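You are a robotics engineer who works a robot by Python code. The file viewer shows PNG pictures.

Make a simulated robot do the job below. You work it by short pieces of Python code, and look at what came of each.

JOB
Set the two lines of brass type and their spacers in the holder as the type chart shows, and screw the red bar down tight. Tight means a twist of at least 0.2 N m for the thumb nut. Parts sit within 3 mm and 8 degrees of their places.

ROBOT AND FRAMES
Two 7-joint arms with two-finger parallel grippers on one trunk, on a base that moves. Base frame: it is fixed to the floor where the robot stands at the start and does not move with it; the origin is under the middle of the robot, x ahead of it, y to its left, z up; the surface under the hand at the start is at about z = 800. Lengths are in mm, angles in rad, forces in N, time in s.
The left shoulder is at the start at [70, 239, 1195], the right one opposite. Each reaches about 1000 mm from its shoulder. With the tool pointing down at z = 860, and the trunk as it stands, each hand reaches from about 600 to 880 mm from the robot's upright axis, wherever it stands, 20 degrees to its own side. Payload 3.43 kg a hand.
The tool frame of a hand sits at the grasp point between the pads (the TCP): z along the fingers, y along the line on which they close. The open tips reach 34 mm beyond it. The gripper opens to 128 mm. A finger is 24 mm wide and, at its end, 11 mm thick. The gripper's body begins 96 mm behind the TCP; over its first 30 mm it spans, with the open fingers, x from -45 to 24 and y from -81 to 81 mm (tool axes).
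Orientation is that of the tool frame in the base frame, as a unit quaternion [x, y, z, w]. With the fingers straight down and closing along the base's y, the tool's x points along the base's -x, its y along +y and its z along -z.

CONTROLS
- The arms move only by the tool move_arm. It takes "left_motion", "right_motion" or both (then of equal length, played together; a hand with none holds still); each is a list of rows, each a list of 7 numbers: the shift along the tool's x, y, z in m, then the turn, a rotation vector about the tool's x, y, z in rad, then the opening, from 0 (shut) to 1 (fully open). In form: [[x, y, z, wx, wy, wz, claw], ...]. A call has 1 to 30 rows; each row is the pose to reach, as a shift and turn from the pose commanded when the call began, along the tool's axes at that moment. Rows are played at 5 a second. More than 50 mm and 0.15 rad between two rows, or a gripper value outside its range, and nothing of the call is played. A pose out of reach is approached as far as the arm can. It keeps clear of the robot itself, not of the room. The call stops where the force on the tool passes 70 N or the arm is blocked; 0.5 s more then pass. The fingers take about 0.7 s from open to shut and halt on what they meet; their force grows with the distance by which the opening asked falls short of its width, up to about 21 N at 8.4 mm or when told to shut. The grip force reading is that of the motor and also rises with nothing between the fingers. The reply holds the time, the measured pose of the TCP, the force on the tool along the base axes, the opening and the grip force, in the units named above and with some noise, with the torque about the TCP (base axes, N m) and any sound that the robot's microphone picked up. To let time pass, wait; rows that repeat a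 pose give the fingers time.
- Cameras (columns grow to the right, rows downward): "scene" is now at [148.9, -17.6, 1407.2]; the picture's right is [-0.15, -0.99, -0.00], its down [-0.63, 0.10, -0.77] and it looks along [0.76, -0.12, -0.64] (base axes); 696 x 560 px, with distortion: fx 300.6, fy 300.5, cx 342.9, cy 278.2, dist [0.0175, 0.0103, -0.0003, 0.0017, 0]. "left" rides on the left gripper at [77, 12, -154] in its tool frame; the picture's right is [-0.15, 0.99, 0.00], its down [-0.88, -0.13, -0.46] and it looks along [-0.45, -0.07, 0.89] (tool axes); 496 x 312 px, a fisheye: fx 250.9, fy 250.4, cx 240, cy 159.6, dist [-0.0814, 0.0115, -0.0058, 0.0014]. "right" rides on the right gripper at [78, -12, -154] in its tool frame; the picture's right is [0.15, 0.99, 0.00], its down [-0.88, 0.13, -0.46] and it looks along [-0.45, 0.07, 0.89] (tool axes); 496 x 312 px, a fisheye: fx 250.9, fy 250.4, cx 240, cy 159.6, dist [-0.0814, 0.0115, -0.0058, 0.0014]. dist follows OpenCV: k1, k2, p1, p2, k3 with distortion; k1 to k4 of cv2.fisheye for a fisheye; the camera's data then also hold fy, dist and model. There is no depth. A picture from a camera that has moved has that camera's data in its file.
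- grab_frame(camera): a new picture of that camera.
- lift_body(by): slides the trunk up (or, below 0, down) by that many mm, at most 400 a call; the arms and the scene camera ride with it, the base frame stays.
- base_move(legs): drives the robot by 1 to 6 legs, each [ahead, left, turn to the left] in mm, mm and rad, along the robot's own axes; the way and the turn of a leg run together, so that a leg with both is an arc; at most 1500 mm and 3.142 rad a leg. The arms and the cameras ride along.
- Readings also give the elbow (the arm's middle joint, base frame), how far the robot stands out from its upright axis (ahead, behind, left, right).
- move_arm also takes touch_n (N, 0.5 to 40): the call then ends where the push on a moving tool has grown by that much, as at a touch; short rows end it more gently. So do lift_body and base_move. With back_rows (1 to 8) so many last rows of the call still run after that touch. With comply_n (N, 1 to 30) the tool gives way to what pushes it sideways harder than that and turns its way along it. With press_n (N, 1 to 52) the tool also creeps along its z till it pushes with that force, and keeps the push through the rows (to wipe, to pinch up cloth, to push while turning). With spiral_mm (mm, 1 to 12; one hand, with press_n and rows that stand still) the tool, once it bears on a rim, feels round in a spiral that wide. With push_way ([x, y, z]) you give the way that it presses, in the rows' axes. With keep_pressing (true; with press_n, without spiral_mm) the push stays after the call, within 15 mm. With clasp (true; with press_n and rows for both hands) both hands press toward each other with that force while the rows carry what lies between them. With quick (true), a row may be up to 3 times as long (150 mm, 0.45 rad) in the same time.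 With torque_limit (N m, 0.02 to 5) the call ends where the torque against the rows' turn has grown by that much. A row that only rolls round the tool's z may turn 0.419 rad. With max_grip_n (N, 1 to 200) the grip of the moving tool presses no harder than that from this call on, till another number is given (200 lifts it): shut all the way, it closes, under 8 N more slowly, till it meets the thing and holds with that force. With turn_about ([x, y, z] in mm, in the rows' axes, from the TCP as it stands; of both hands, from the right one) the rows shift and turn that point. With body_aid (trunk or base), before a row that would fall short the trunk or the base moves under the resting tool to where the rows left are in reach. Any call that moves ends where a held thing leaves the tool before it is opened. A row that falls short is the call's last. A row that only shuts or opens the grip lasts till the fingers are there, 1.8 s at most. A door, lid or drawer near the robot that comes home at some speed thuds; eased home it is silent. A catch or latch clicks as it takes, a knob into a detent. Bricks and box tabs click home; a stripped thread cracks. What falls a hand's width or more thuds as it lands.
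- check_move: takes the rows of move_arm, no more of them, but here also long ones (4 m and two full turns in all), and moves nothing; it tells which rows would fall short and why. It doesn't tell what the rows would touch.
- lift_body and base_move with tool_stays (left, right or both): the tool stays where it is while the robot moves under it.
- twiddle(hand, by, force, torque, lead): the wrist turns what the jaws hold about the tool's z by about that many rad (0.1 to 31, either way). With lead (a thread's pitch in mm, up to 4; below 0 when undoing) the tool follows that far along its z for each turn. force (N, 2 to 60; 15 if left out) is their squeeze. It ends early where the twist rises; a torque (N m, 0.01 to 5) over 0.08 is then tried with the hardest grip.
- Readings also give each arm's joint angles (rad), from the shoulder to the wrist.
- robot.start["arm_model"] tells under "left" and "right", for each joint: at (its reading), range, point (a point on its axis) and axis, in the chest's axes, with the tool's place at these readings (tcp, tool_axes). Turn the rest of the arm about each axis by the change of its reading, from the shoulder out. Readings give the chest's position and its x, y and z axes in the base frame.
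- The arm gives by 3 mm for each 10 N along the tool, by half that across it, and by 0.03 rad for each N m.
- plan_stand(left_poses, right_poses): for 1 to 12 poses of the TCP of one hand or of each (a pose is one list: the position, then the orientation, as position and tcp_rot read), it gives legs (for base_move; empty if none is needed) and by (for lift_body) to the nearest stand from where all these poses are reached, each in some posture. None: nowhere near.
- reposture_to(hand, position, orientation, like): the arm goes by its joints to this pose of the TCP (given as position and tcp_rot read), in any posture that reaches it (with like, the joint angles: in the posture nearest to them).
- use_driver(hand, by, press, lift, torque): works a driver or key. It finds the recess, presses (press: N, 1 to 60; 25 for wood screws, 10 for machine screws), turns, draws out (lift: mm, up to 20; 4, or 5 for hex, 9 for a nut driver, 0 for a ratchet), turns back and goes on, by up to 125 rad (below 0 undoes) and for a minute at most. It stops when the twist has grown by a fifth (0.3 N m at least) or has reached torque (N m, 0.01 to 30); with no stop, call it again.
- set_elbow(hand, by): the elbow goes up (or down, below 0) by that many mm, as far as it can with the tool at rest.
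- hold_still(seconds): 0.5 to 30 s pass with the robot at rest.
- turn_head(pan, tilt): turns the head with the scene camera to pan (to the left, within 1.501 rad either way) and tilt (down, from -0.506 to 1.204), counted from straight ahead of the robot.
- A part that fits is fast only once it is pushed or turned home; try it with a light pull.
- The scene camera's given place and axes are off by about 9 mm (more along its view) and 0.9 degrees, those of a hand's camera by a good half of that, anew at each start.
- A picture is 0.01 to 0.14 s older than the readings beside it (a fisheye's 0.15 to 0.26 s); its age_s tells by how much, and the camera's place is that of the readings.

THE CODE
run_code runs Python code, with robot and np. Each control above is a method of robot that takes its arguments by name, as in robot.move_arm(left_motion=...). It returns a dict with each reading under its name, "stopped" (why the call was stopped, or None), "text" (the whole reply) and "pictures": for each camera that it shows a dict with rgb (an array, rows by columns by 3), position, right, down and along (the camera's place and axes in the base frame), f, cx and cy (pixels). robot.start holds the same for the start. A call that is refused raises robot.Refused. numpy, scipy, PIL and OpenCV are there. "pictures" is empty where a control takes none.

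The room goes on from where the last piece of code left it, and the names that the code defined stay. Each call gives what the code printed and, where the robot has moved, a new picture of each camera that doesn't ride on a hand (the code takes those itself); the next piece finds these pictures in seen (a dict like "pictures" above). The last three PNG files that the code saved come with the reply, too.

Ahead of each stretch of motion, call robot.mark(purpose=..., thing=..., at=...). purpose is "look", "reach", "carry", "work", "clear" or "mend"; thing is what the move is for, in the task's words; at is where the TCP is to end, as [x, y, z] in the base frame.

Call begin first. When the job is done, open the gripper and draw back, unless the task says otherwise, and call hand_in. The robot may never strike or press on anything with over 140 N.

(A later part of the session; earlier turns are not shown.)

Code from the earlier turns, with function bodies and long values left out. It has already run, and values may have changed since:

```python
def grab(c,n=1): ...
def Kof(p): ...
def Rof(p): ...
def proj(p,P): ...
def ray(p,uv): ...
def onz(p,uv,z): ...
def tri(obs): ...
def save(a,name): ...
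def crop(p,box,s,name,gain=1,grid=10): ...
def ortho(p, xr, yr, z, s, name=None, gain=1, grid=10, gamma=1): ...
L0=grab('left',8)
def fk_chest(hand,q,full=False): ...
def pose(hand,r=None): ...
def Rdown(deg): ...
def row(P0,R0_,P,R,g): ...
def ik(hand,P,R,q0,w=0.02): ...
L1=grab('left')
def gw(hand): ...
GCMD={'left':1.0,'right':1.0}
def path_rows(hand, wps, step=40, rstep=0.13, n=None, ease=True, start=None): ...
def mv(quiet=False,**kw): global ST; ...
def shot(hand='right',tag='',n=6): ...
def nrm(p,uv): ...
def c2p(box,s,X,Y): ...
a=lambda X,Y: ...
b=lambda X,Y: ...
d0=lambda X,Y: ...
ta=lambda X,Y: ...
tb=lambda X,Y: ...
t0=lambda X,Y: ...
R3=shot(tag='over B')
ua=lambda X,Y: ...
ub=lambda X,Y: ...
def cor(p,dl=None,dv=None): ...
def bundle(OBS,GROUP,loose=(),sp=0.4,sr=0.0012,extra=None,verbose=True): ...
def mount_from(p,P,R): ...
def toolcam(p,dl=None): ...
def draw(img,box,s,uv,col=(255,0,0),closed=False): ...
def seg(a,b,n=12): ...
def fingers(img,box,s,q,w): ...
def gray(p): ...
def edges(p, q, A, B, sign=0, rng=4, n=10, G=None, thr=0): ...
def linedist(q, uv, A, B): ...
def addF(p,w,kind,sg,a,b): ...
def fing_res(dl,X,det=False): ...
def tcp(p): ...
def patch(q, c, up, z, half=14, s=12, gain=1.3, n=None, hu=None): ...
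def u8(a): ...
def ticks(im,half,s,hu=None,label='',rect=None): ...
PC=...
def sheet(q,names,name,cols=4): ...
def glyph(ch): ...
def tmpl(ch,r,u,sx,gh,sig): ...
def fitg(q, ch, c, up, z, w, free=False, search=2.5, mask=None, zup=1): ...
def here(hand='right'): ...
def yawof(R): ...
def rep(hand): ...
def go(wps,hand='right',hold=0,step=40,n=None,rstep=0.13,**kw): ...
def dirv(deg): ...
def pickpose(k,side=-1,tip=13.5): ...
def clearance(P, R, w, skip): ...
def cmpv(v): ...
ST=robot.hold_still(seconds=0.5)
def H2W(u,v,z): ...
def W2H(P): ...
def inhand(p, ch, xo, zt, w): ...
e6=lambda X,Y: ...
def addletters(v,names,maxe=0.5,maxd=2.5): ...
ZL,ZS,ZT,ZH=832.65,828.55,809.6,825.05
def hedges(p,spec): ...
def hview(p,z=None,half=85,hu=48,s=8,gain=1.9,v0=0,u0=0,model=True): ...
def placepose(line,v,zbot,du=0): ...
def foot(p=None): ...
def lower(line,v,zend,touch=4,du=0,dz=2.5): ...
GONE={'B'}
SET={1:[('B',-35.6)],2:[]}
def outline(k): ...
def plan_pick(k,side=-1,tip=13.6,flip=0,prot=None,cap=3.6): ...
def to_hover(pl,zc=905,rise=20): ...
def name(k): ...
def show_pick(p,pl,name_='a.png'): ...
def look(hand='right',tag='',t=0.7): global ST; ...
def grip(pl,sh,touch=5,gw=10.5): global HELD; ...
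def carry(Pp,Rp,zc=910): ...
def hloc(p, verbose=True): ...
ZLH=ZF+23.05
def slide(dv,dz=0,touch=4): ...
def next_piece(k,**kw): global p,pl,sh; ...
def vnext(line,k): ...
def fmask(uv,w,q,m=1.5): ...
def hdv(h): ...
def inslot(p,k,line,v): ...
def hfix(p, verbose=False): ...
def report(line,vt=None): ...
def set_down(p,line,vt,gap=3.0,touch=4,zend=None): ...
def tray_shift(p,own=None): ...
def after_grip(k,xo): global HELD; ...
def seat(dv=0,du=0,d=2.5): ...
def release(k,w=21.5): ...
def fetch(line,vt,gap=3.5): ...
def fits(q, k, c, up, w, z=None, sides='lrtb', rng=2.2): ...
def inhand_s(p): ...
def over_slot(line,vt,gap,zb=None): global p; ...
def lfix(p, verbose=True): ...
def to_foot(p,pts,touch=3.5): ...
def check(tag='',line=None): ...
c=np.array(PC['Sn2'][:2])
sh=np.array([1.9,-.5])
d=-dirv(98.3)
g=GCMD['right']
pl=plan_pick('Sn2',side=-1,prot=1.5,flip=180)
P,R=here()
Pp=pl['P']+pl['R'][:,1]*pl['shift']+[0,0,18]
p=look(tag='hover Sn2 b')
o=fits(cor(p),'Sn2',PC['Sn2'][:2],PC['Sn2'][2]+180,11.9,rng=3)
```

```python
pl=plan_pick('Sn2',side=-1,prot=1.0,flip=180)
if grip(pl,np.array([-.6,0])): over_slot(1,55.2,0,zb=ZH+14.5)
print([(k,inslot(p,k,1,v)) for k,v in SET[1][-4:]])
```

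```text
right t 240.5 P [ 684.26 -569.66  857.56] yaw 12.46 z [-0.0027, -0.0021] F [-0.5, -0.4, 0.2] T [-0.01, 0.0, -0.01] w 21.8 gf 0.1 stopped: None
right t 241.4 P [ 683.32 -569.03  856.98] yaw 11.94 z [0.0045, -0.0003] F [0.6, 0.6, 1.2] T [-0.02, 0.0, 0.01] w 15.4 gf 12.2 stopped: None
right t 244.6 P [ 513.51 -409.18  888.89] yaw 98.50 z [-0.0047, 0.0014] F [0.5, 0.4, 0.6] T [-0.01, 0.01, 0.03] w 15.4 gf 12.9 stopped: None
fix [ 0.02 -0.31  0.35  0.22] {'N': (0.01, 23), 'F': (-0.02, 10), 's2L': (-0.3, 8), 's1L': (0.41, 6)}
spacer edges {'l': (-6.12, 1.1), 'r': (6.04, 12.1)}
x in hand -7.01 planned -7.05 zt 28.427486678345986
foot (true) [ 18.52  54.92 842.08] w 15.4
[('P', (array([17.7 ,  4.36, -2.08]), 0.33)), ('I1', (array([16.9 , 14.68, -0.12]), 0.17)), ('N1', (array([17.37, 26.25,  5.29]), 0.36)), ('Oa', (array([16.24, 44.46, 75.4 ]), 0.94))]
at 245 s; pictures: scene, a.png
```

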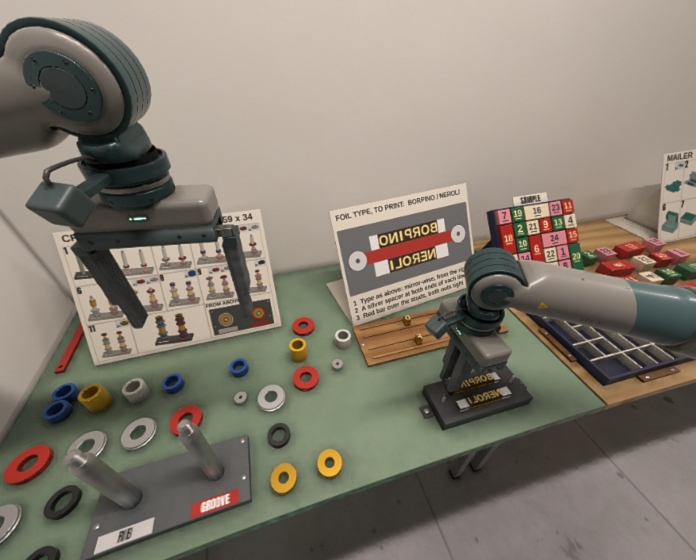

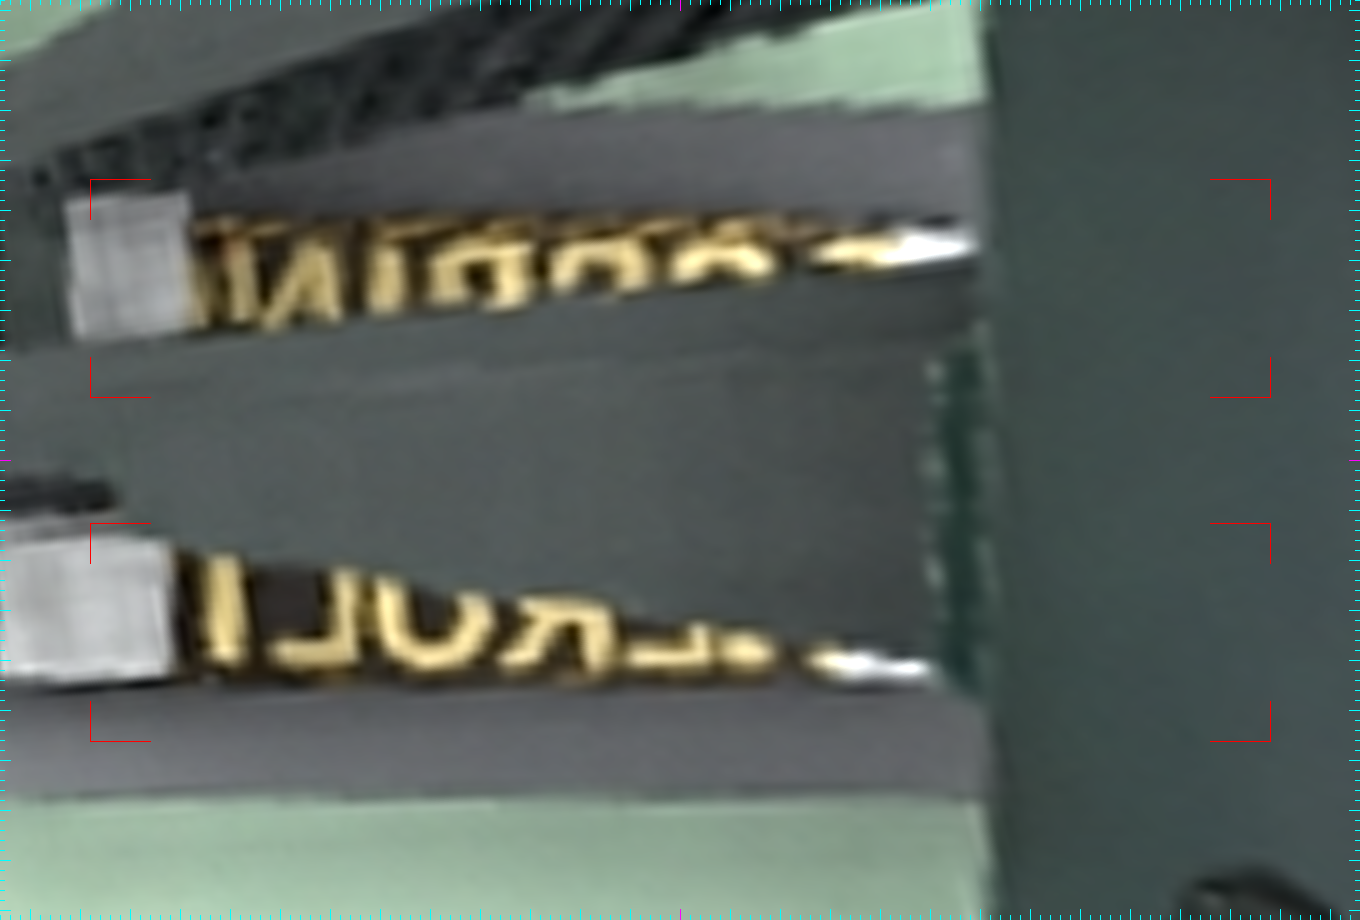

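```python
to_foot(p,[(17.4,55.8,840),(17.3,55.9,837),(17.3,55.9,833.5),(17.3,55.7,830),(17.3,55,827.3),(17.3,53.8,826.5),(17.3,52.7,826.5),(17.3,51.9,826.5),(17.3,51.9,826.5)])
p=check(' pushed',1)
```

```text
right t 247.4 P [ 512.08 -413.    873.18] yaw 98.37 z [-0.0025, 0.0049] F [-0.2, 0.3, 0.0] T [0.04, 0.0, 0.0] w 15.4 gf 12.7 stopped: None
fix [-0.93 -1.01 -0.37  0.25] {'N': (0.0, 22), 'F': (0.04, 7), 's2L': (-1.64, 5), 's1L': (0.35, 6)}
spacer edges {'l': (-6.12, 0.6), 'r': (5.77, 0.2)}
x -6.83 foot [ 15.53  50.82 825.32] F [-0.5, 1.8, 0.5]
   R2 (array([ 17.56, -11.77,   4.05]), 0.31) was -8.4
   P (array([17.52,  0.89,  4.39]), 0.39) was 4.2
   I1 (array([16.96, 11.48,  2.28]), 0.18) was 14.8
   N1 (array([17.26, 23.11,  4.55]), 0.42) was 26.4
   Oa (array([17.12, 38.48,  7.65]), 0.71) was 41.1
at 248 s; pictures: scene, a.png
```

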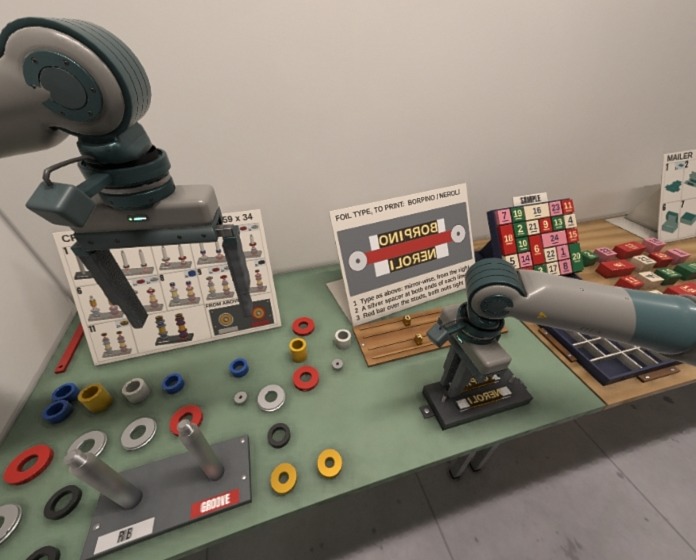

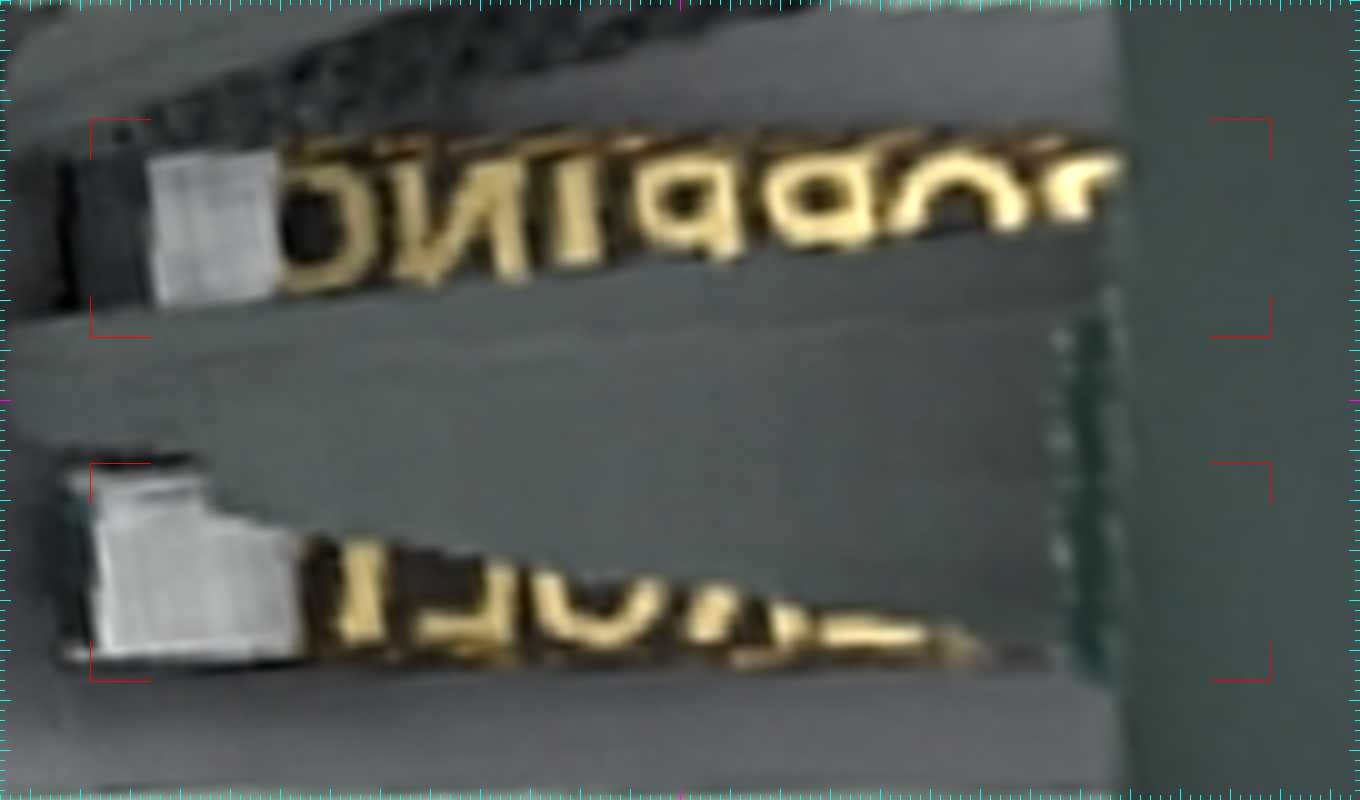

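```python
HSKIP={'s2R','s1R','s2L'}
to_foot(p,[(16.9,51.5,826.2),(16.9,51.5,826),(16.9,51.5,824.5),(16.9,51.5,822),(16.9,51.5,819),(16.9,51.5,816),(16.9,51.5,813.7),(16.9,51.5,813.7)],touch=4.5)
p=check(' down',1)
```

```text
right t 249.9 P [ 512.31 -411.65  861.38] yaw 98.55 z [-0.0051, 0.0041] F [-0.5, -0.2, -1.0] T [-0.03, 0.0, -0.02] w 15.4 gf 11.9 stopped: None
fix [ 0.29 -1.87 -0.49 -0.27] {'N': (-0.0, 22), 'F': (-0.01, 7), 's1L': (-0.09, 5)}
spacer edges {'l': (-6.12, 0.5), 'r': (5.86, 2.1)}
x -6.88 foot [ 17.05  51.06 813.41] F [-0.2, 0.2, 0.8]
   R2 (array([ 17.44, -12.13,   1.85]), 0.36) was -8.4
   P (array([17.31,  1.03, -0.98]), 0.24) was 4.2
   I1 (array([16.52, 11.2 ,  0.19]), 0.24) was 14.8
   N1 (array([17.04, 22.62,  4.93]), 0.39) was 26.4
   Oa (array([16.71, 37.29,  4.7 ]), 0.34) was 41.1
at 251 s; pictures: scene, a.png
```

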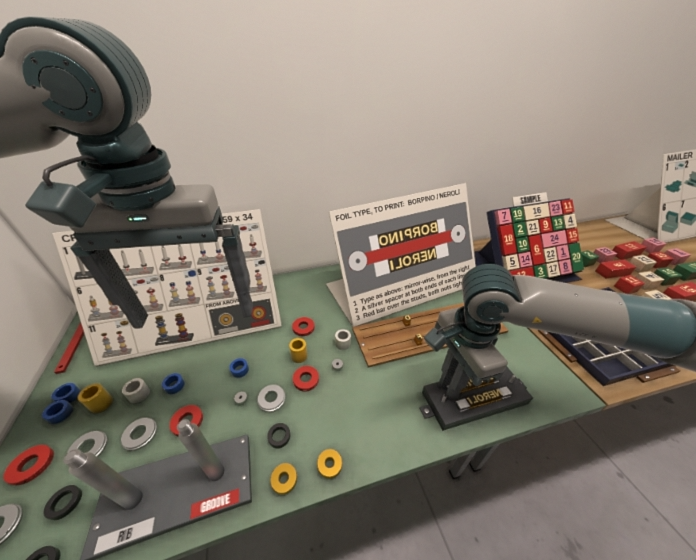

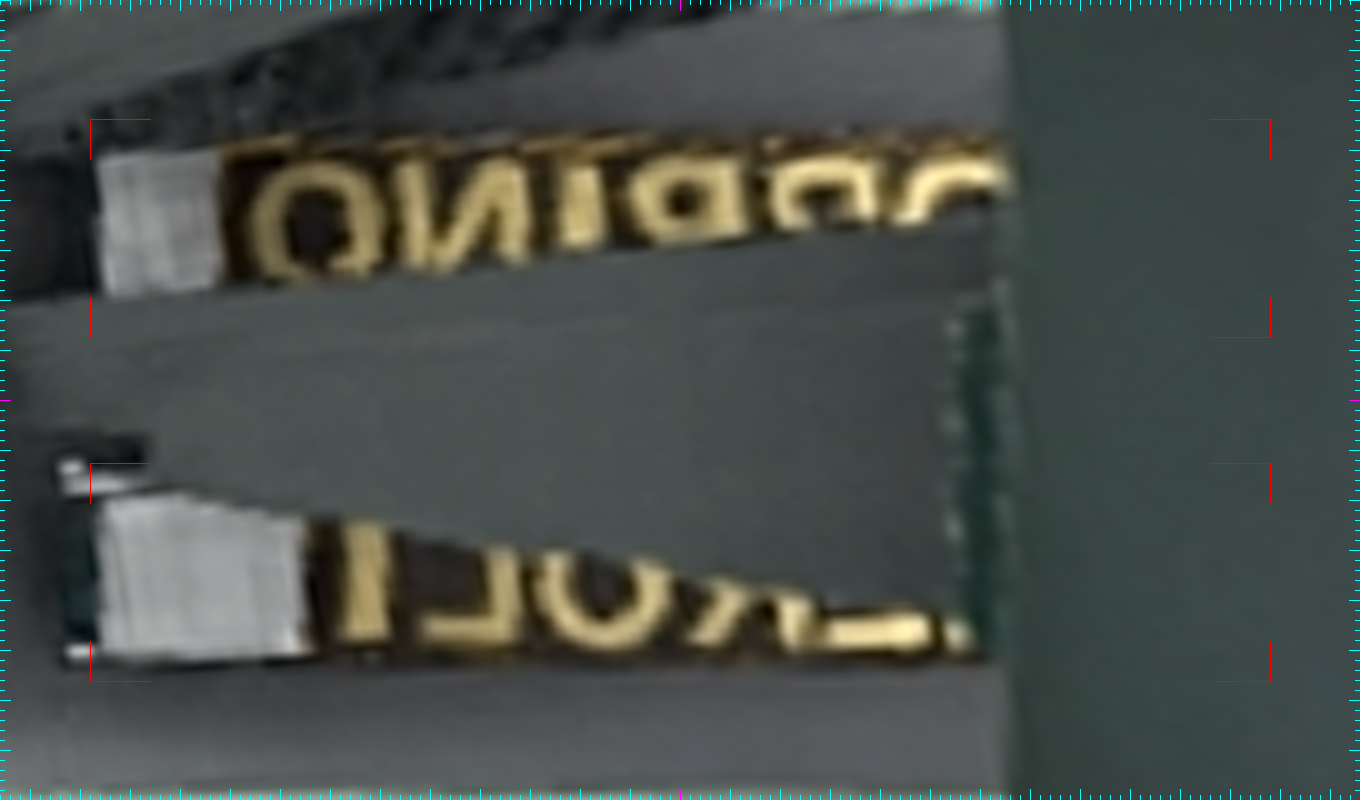

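```python
release('Sn2')
P,R=here();g=GCMD['right']
go([(P+[0,0,24],R,g),(H2W(0,-5,935),Rdown(98.2),40/128)],step=30)
p=look(tag='lines set');HSKIP={'s2R','s1R','s2L','s1L'};p=hfix(p,True);PSET=p
SET[1]=[(k,v-3.2) for k,v in SET[1]]
for line in (1,2): print([(k,inslot(p,k,line,v)[0].round(1).tolist()) for k,v in SET[line]])
save(hview(p,z=ZLH-2,s=7,half=100,hu=46,gain=1.4),'a.png')
S3=grab('scene',10);crop(S3,(20,290,160,440),8,'b.png',gain=1.3)
```

```text
right t 252.7 P [ 504.71 -477.94  935.86] yaw 97.94 z [-0.0044, 0.0006] F [0.3, -0.3, 0.2] T [0.02, 0.0, 0.02] w 40.1 gf 0.1 stopped: None
fix [ 0.33 -0.83 -1.56  0.08] {'N': (0.0, 24), 'F': (-0.02, 26), 'R': (0.05, 15), 'L': (0.0, 8), 'L2': (-0.07, 8)}
[('B', [17.6, -40.7, 0.1]), ('Ob', [17.6, -26.1, 6.8]), ('R2', [17.4, -11.6, 4.2]), ('P', [17.4, 1.1, 2.3]), ('I1', [16.8, 11.6, 0.3]), ('N1', [17.1, 23.3, 1.1]), ('Oa', [17.3, 37.8, 3.3])]
[('N2', [-17.2, -30.7, 0.3]), ('E', [-17.8, -17.5, -1.8]), ('R1', [-17.5, -4.3, 4.2]), ('Oc', [-17.5, 9.4, 3.9]), ('L', [-17.1, 22.3, -1.2]), ('I2', [-17.0, 32.7, 0.2])]
at 253 s; pictures: scene, a.png, b.png
```

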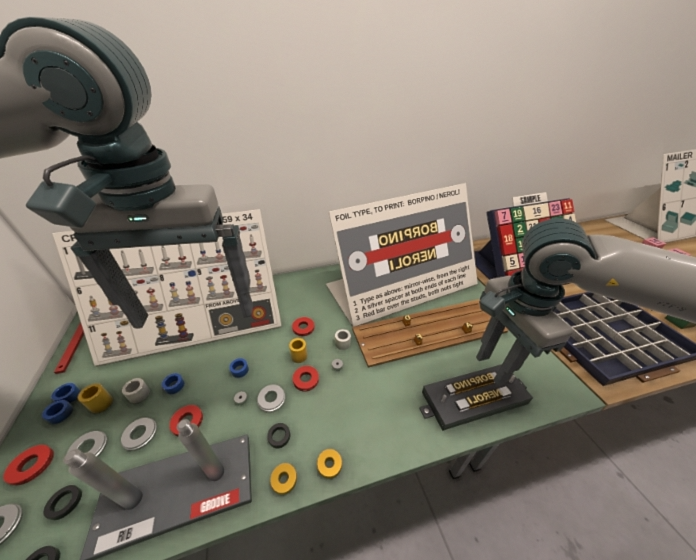

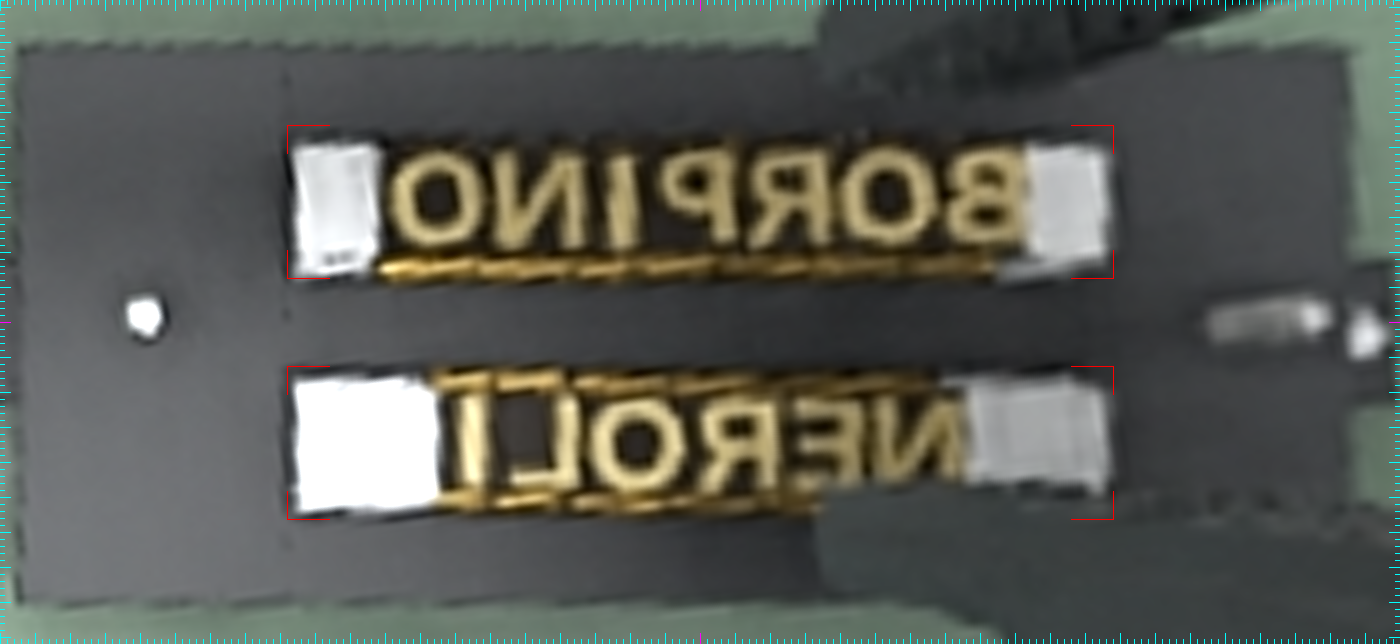

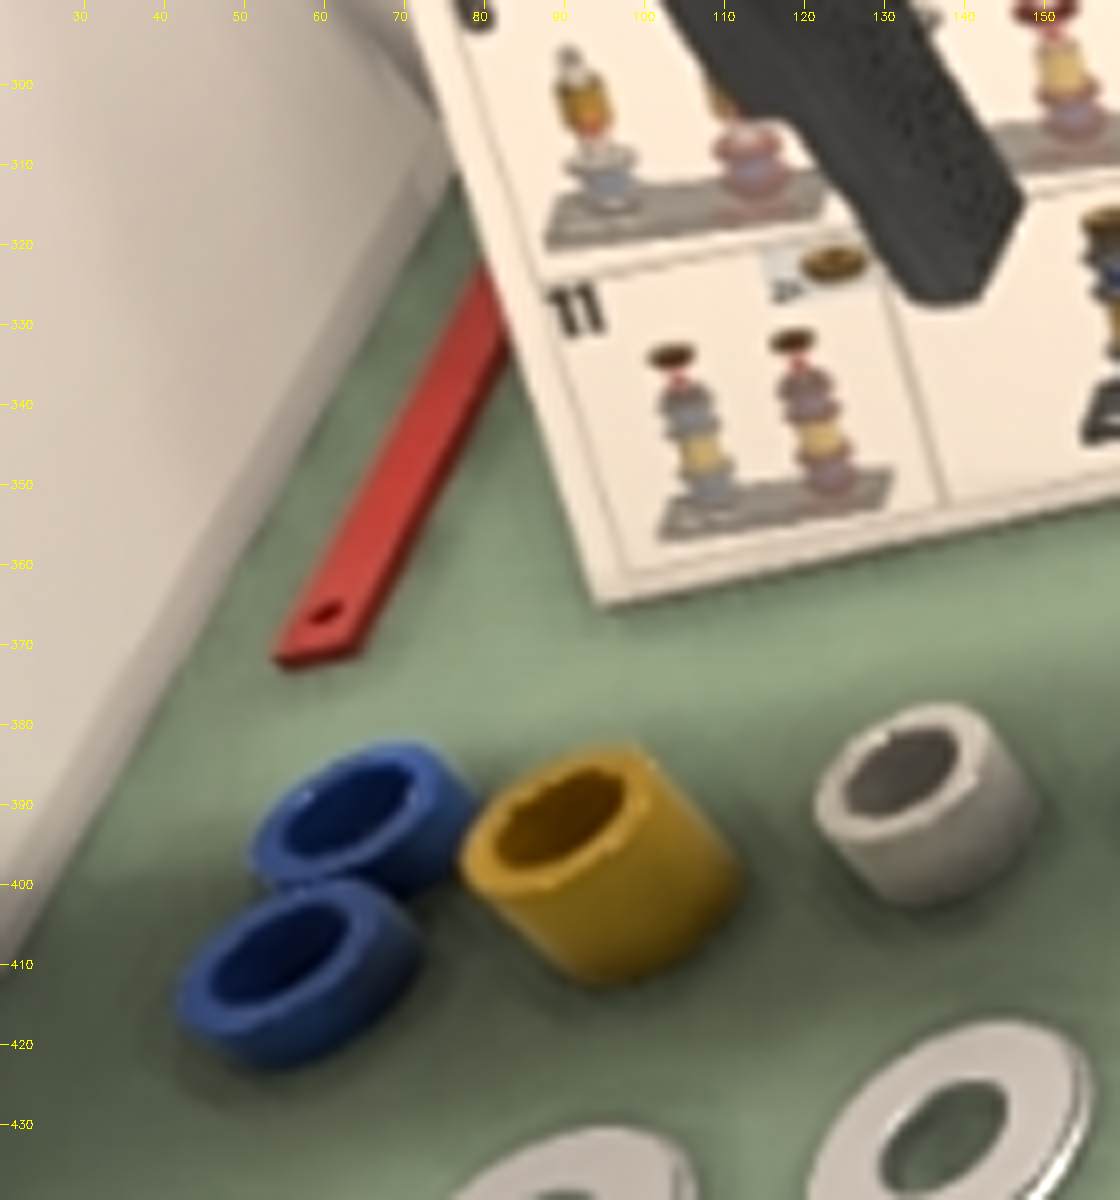

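```python
L2=shot('left','left rest');L0['hand']='left';L1['hand']='left'
crop(L2,(0,0,496,312),2.7,'a.png',gain=1.2,grid=20)
crop(L2,(320,60,460,200),8,'b.png',gain=1.4)
crop(S3,(0,0,260,340),3.5,'c.png',gain=1.1,grid=20)
print(ST['left_joint angles'],ST['left_elbow'],tcp(L2)[0],ST['left_position'])
```

```text
[1.824, 0.637, -1.377, 2.087, -1.222, 1.759, -1.637] [470.2, 336.6, 1292.7] [ 527.94    9.85 1129.94] [528.7, 11.4, 1130.3]
at 253 s; pictures: a.png, b.png, c.png
```

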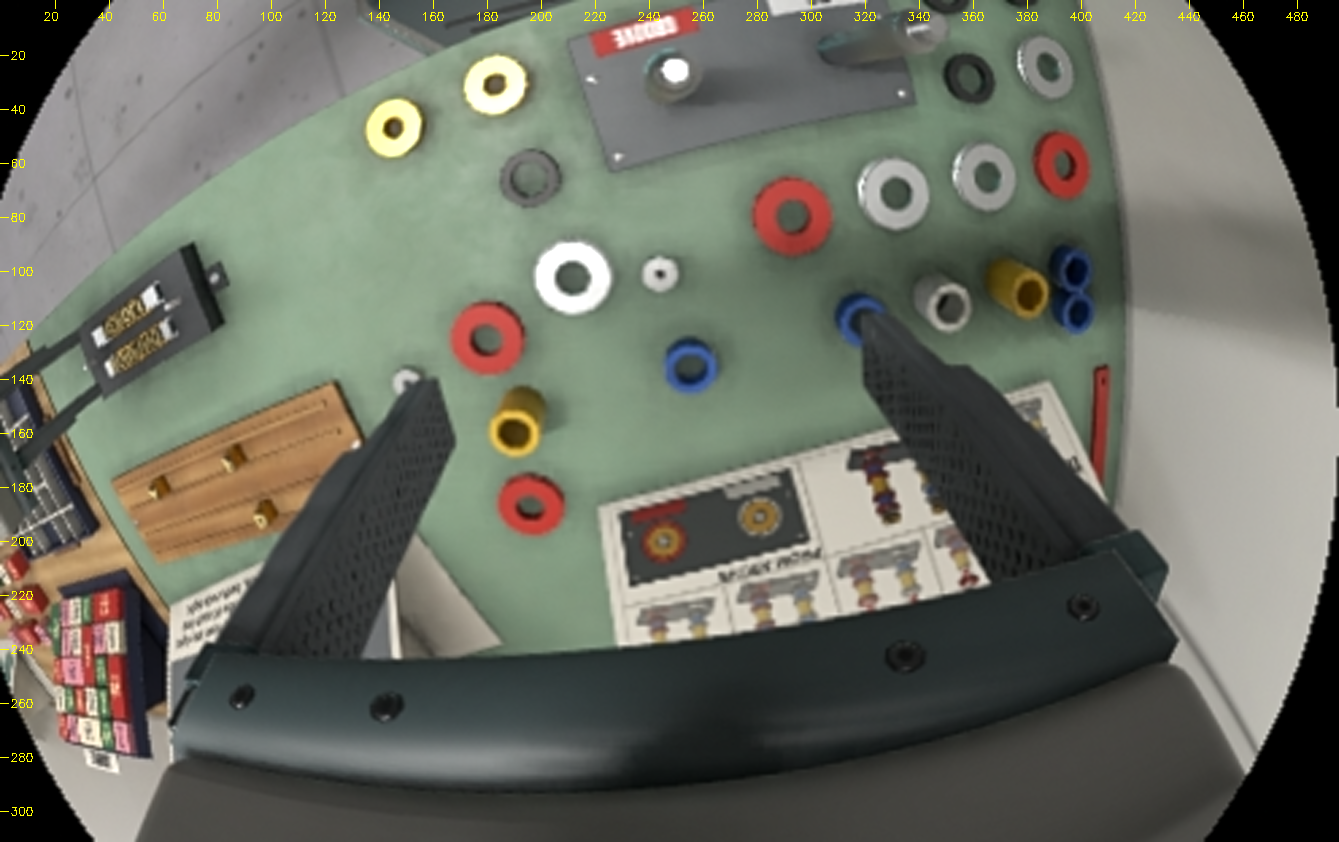

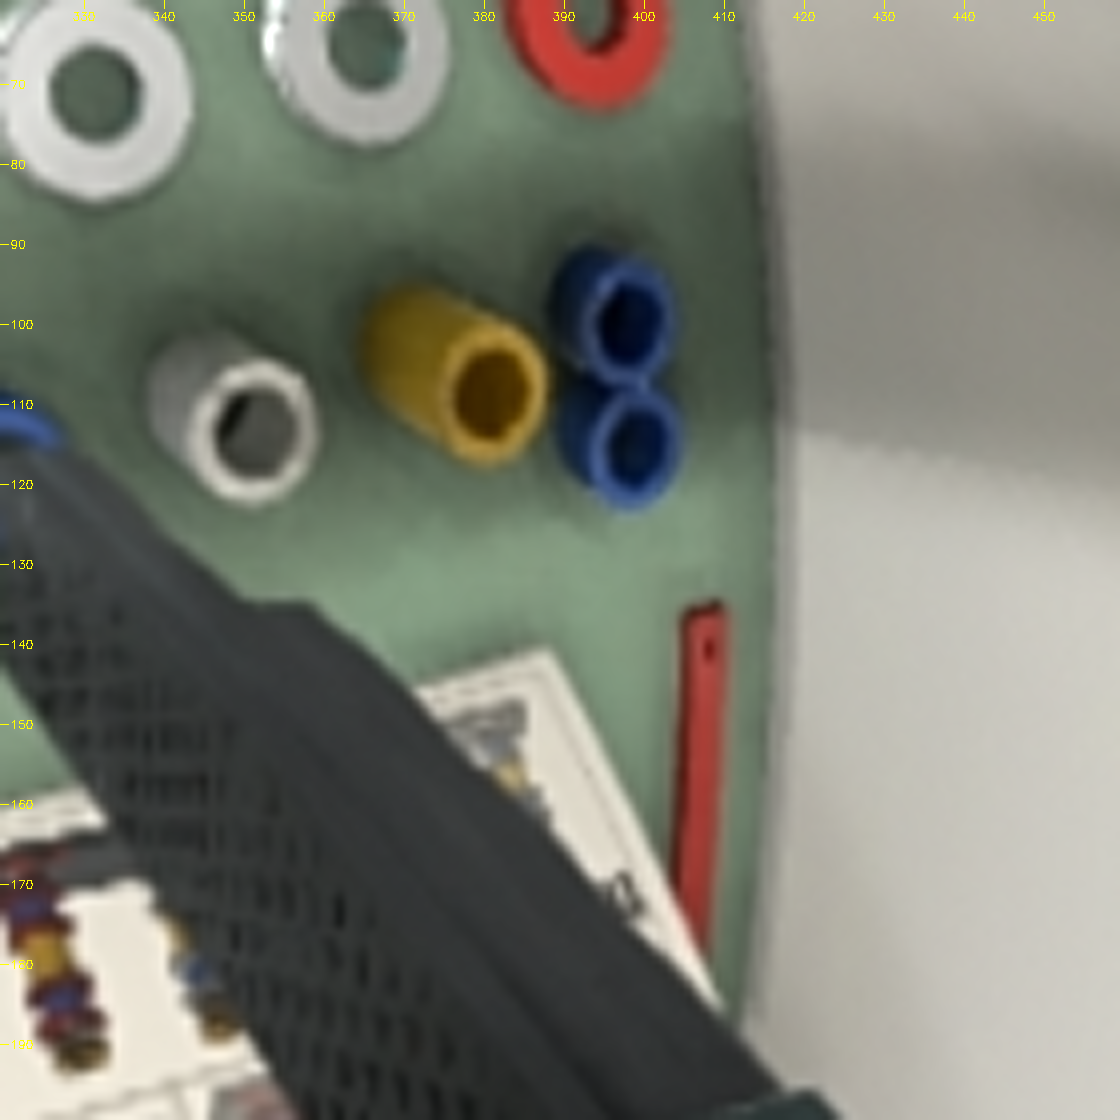

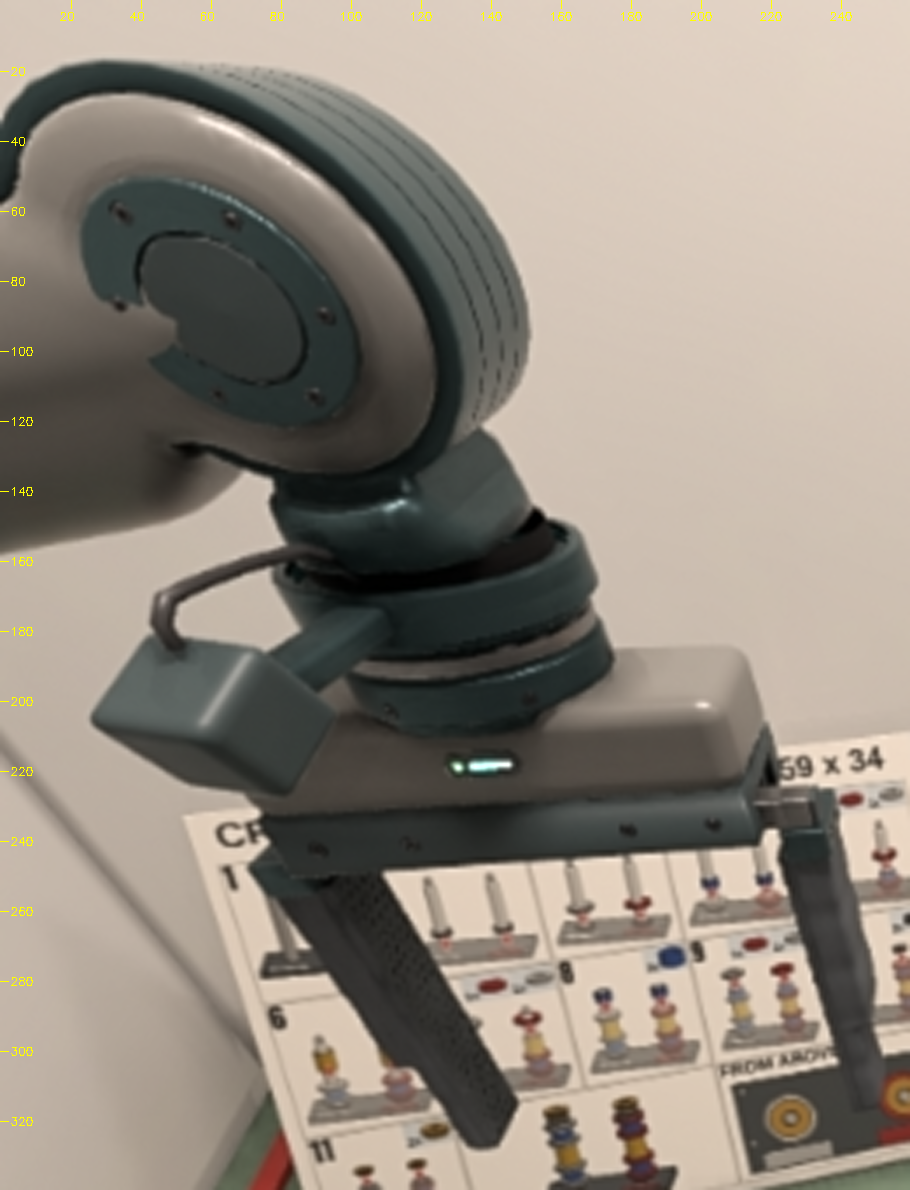

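```python
tq=toolcam(R3)
for uv in [(82.5,196.5),(407,233.5),(59,229),(423,266)]:
    d=ray(tq,uv)[0];o=tq['position']
    print(uv,'at z=-96',o+d*(-96-o[2])/d[2],' at x=24',o+d*(24-o[0])/d[0])
crop(L2,(20,10,270,220),5,'a.png',gain=1.2)
crop(L0,(30,10,330,215),4.5,'b.png',gain=1.2)
crop(S3,(200,290,550,500),4,'c.png',gain=1.2)
```

```text
(82.5, 196.5) at z=-96 [ 21.92 -63.75 -96.  ]  at x=24 [ 24.   -61.83 -98.25]
(407, 233.5) at z=-96 [ 21.34  65.07 -96.  ]  at x=24 [ 24.    61.19 -98.85]
(59, 229) at z=-96 [ -2.62 -86.31 -96.  ]  at x=24 [  24.    -61.76 -115.84]
(423, 266) at z=-96 [ -6.29 103.23 -96.  ]  at x=24 [  24.     59.81 -117.57]
at 253 s; pictures: a.png, b.png, c.png
```

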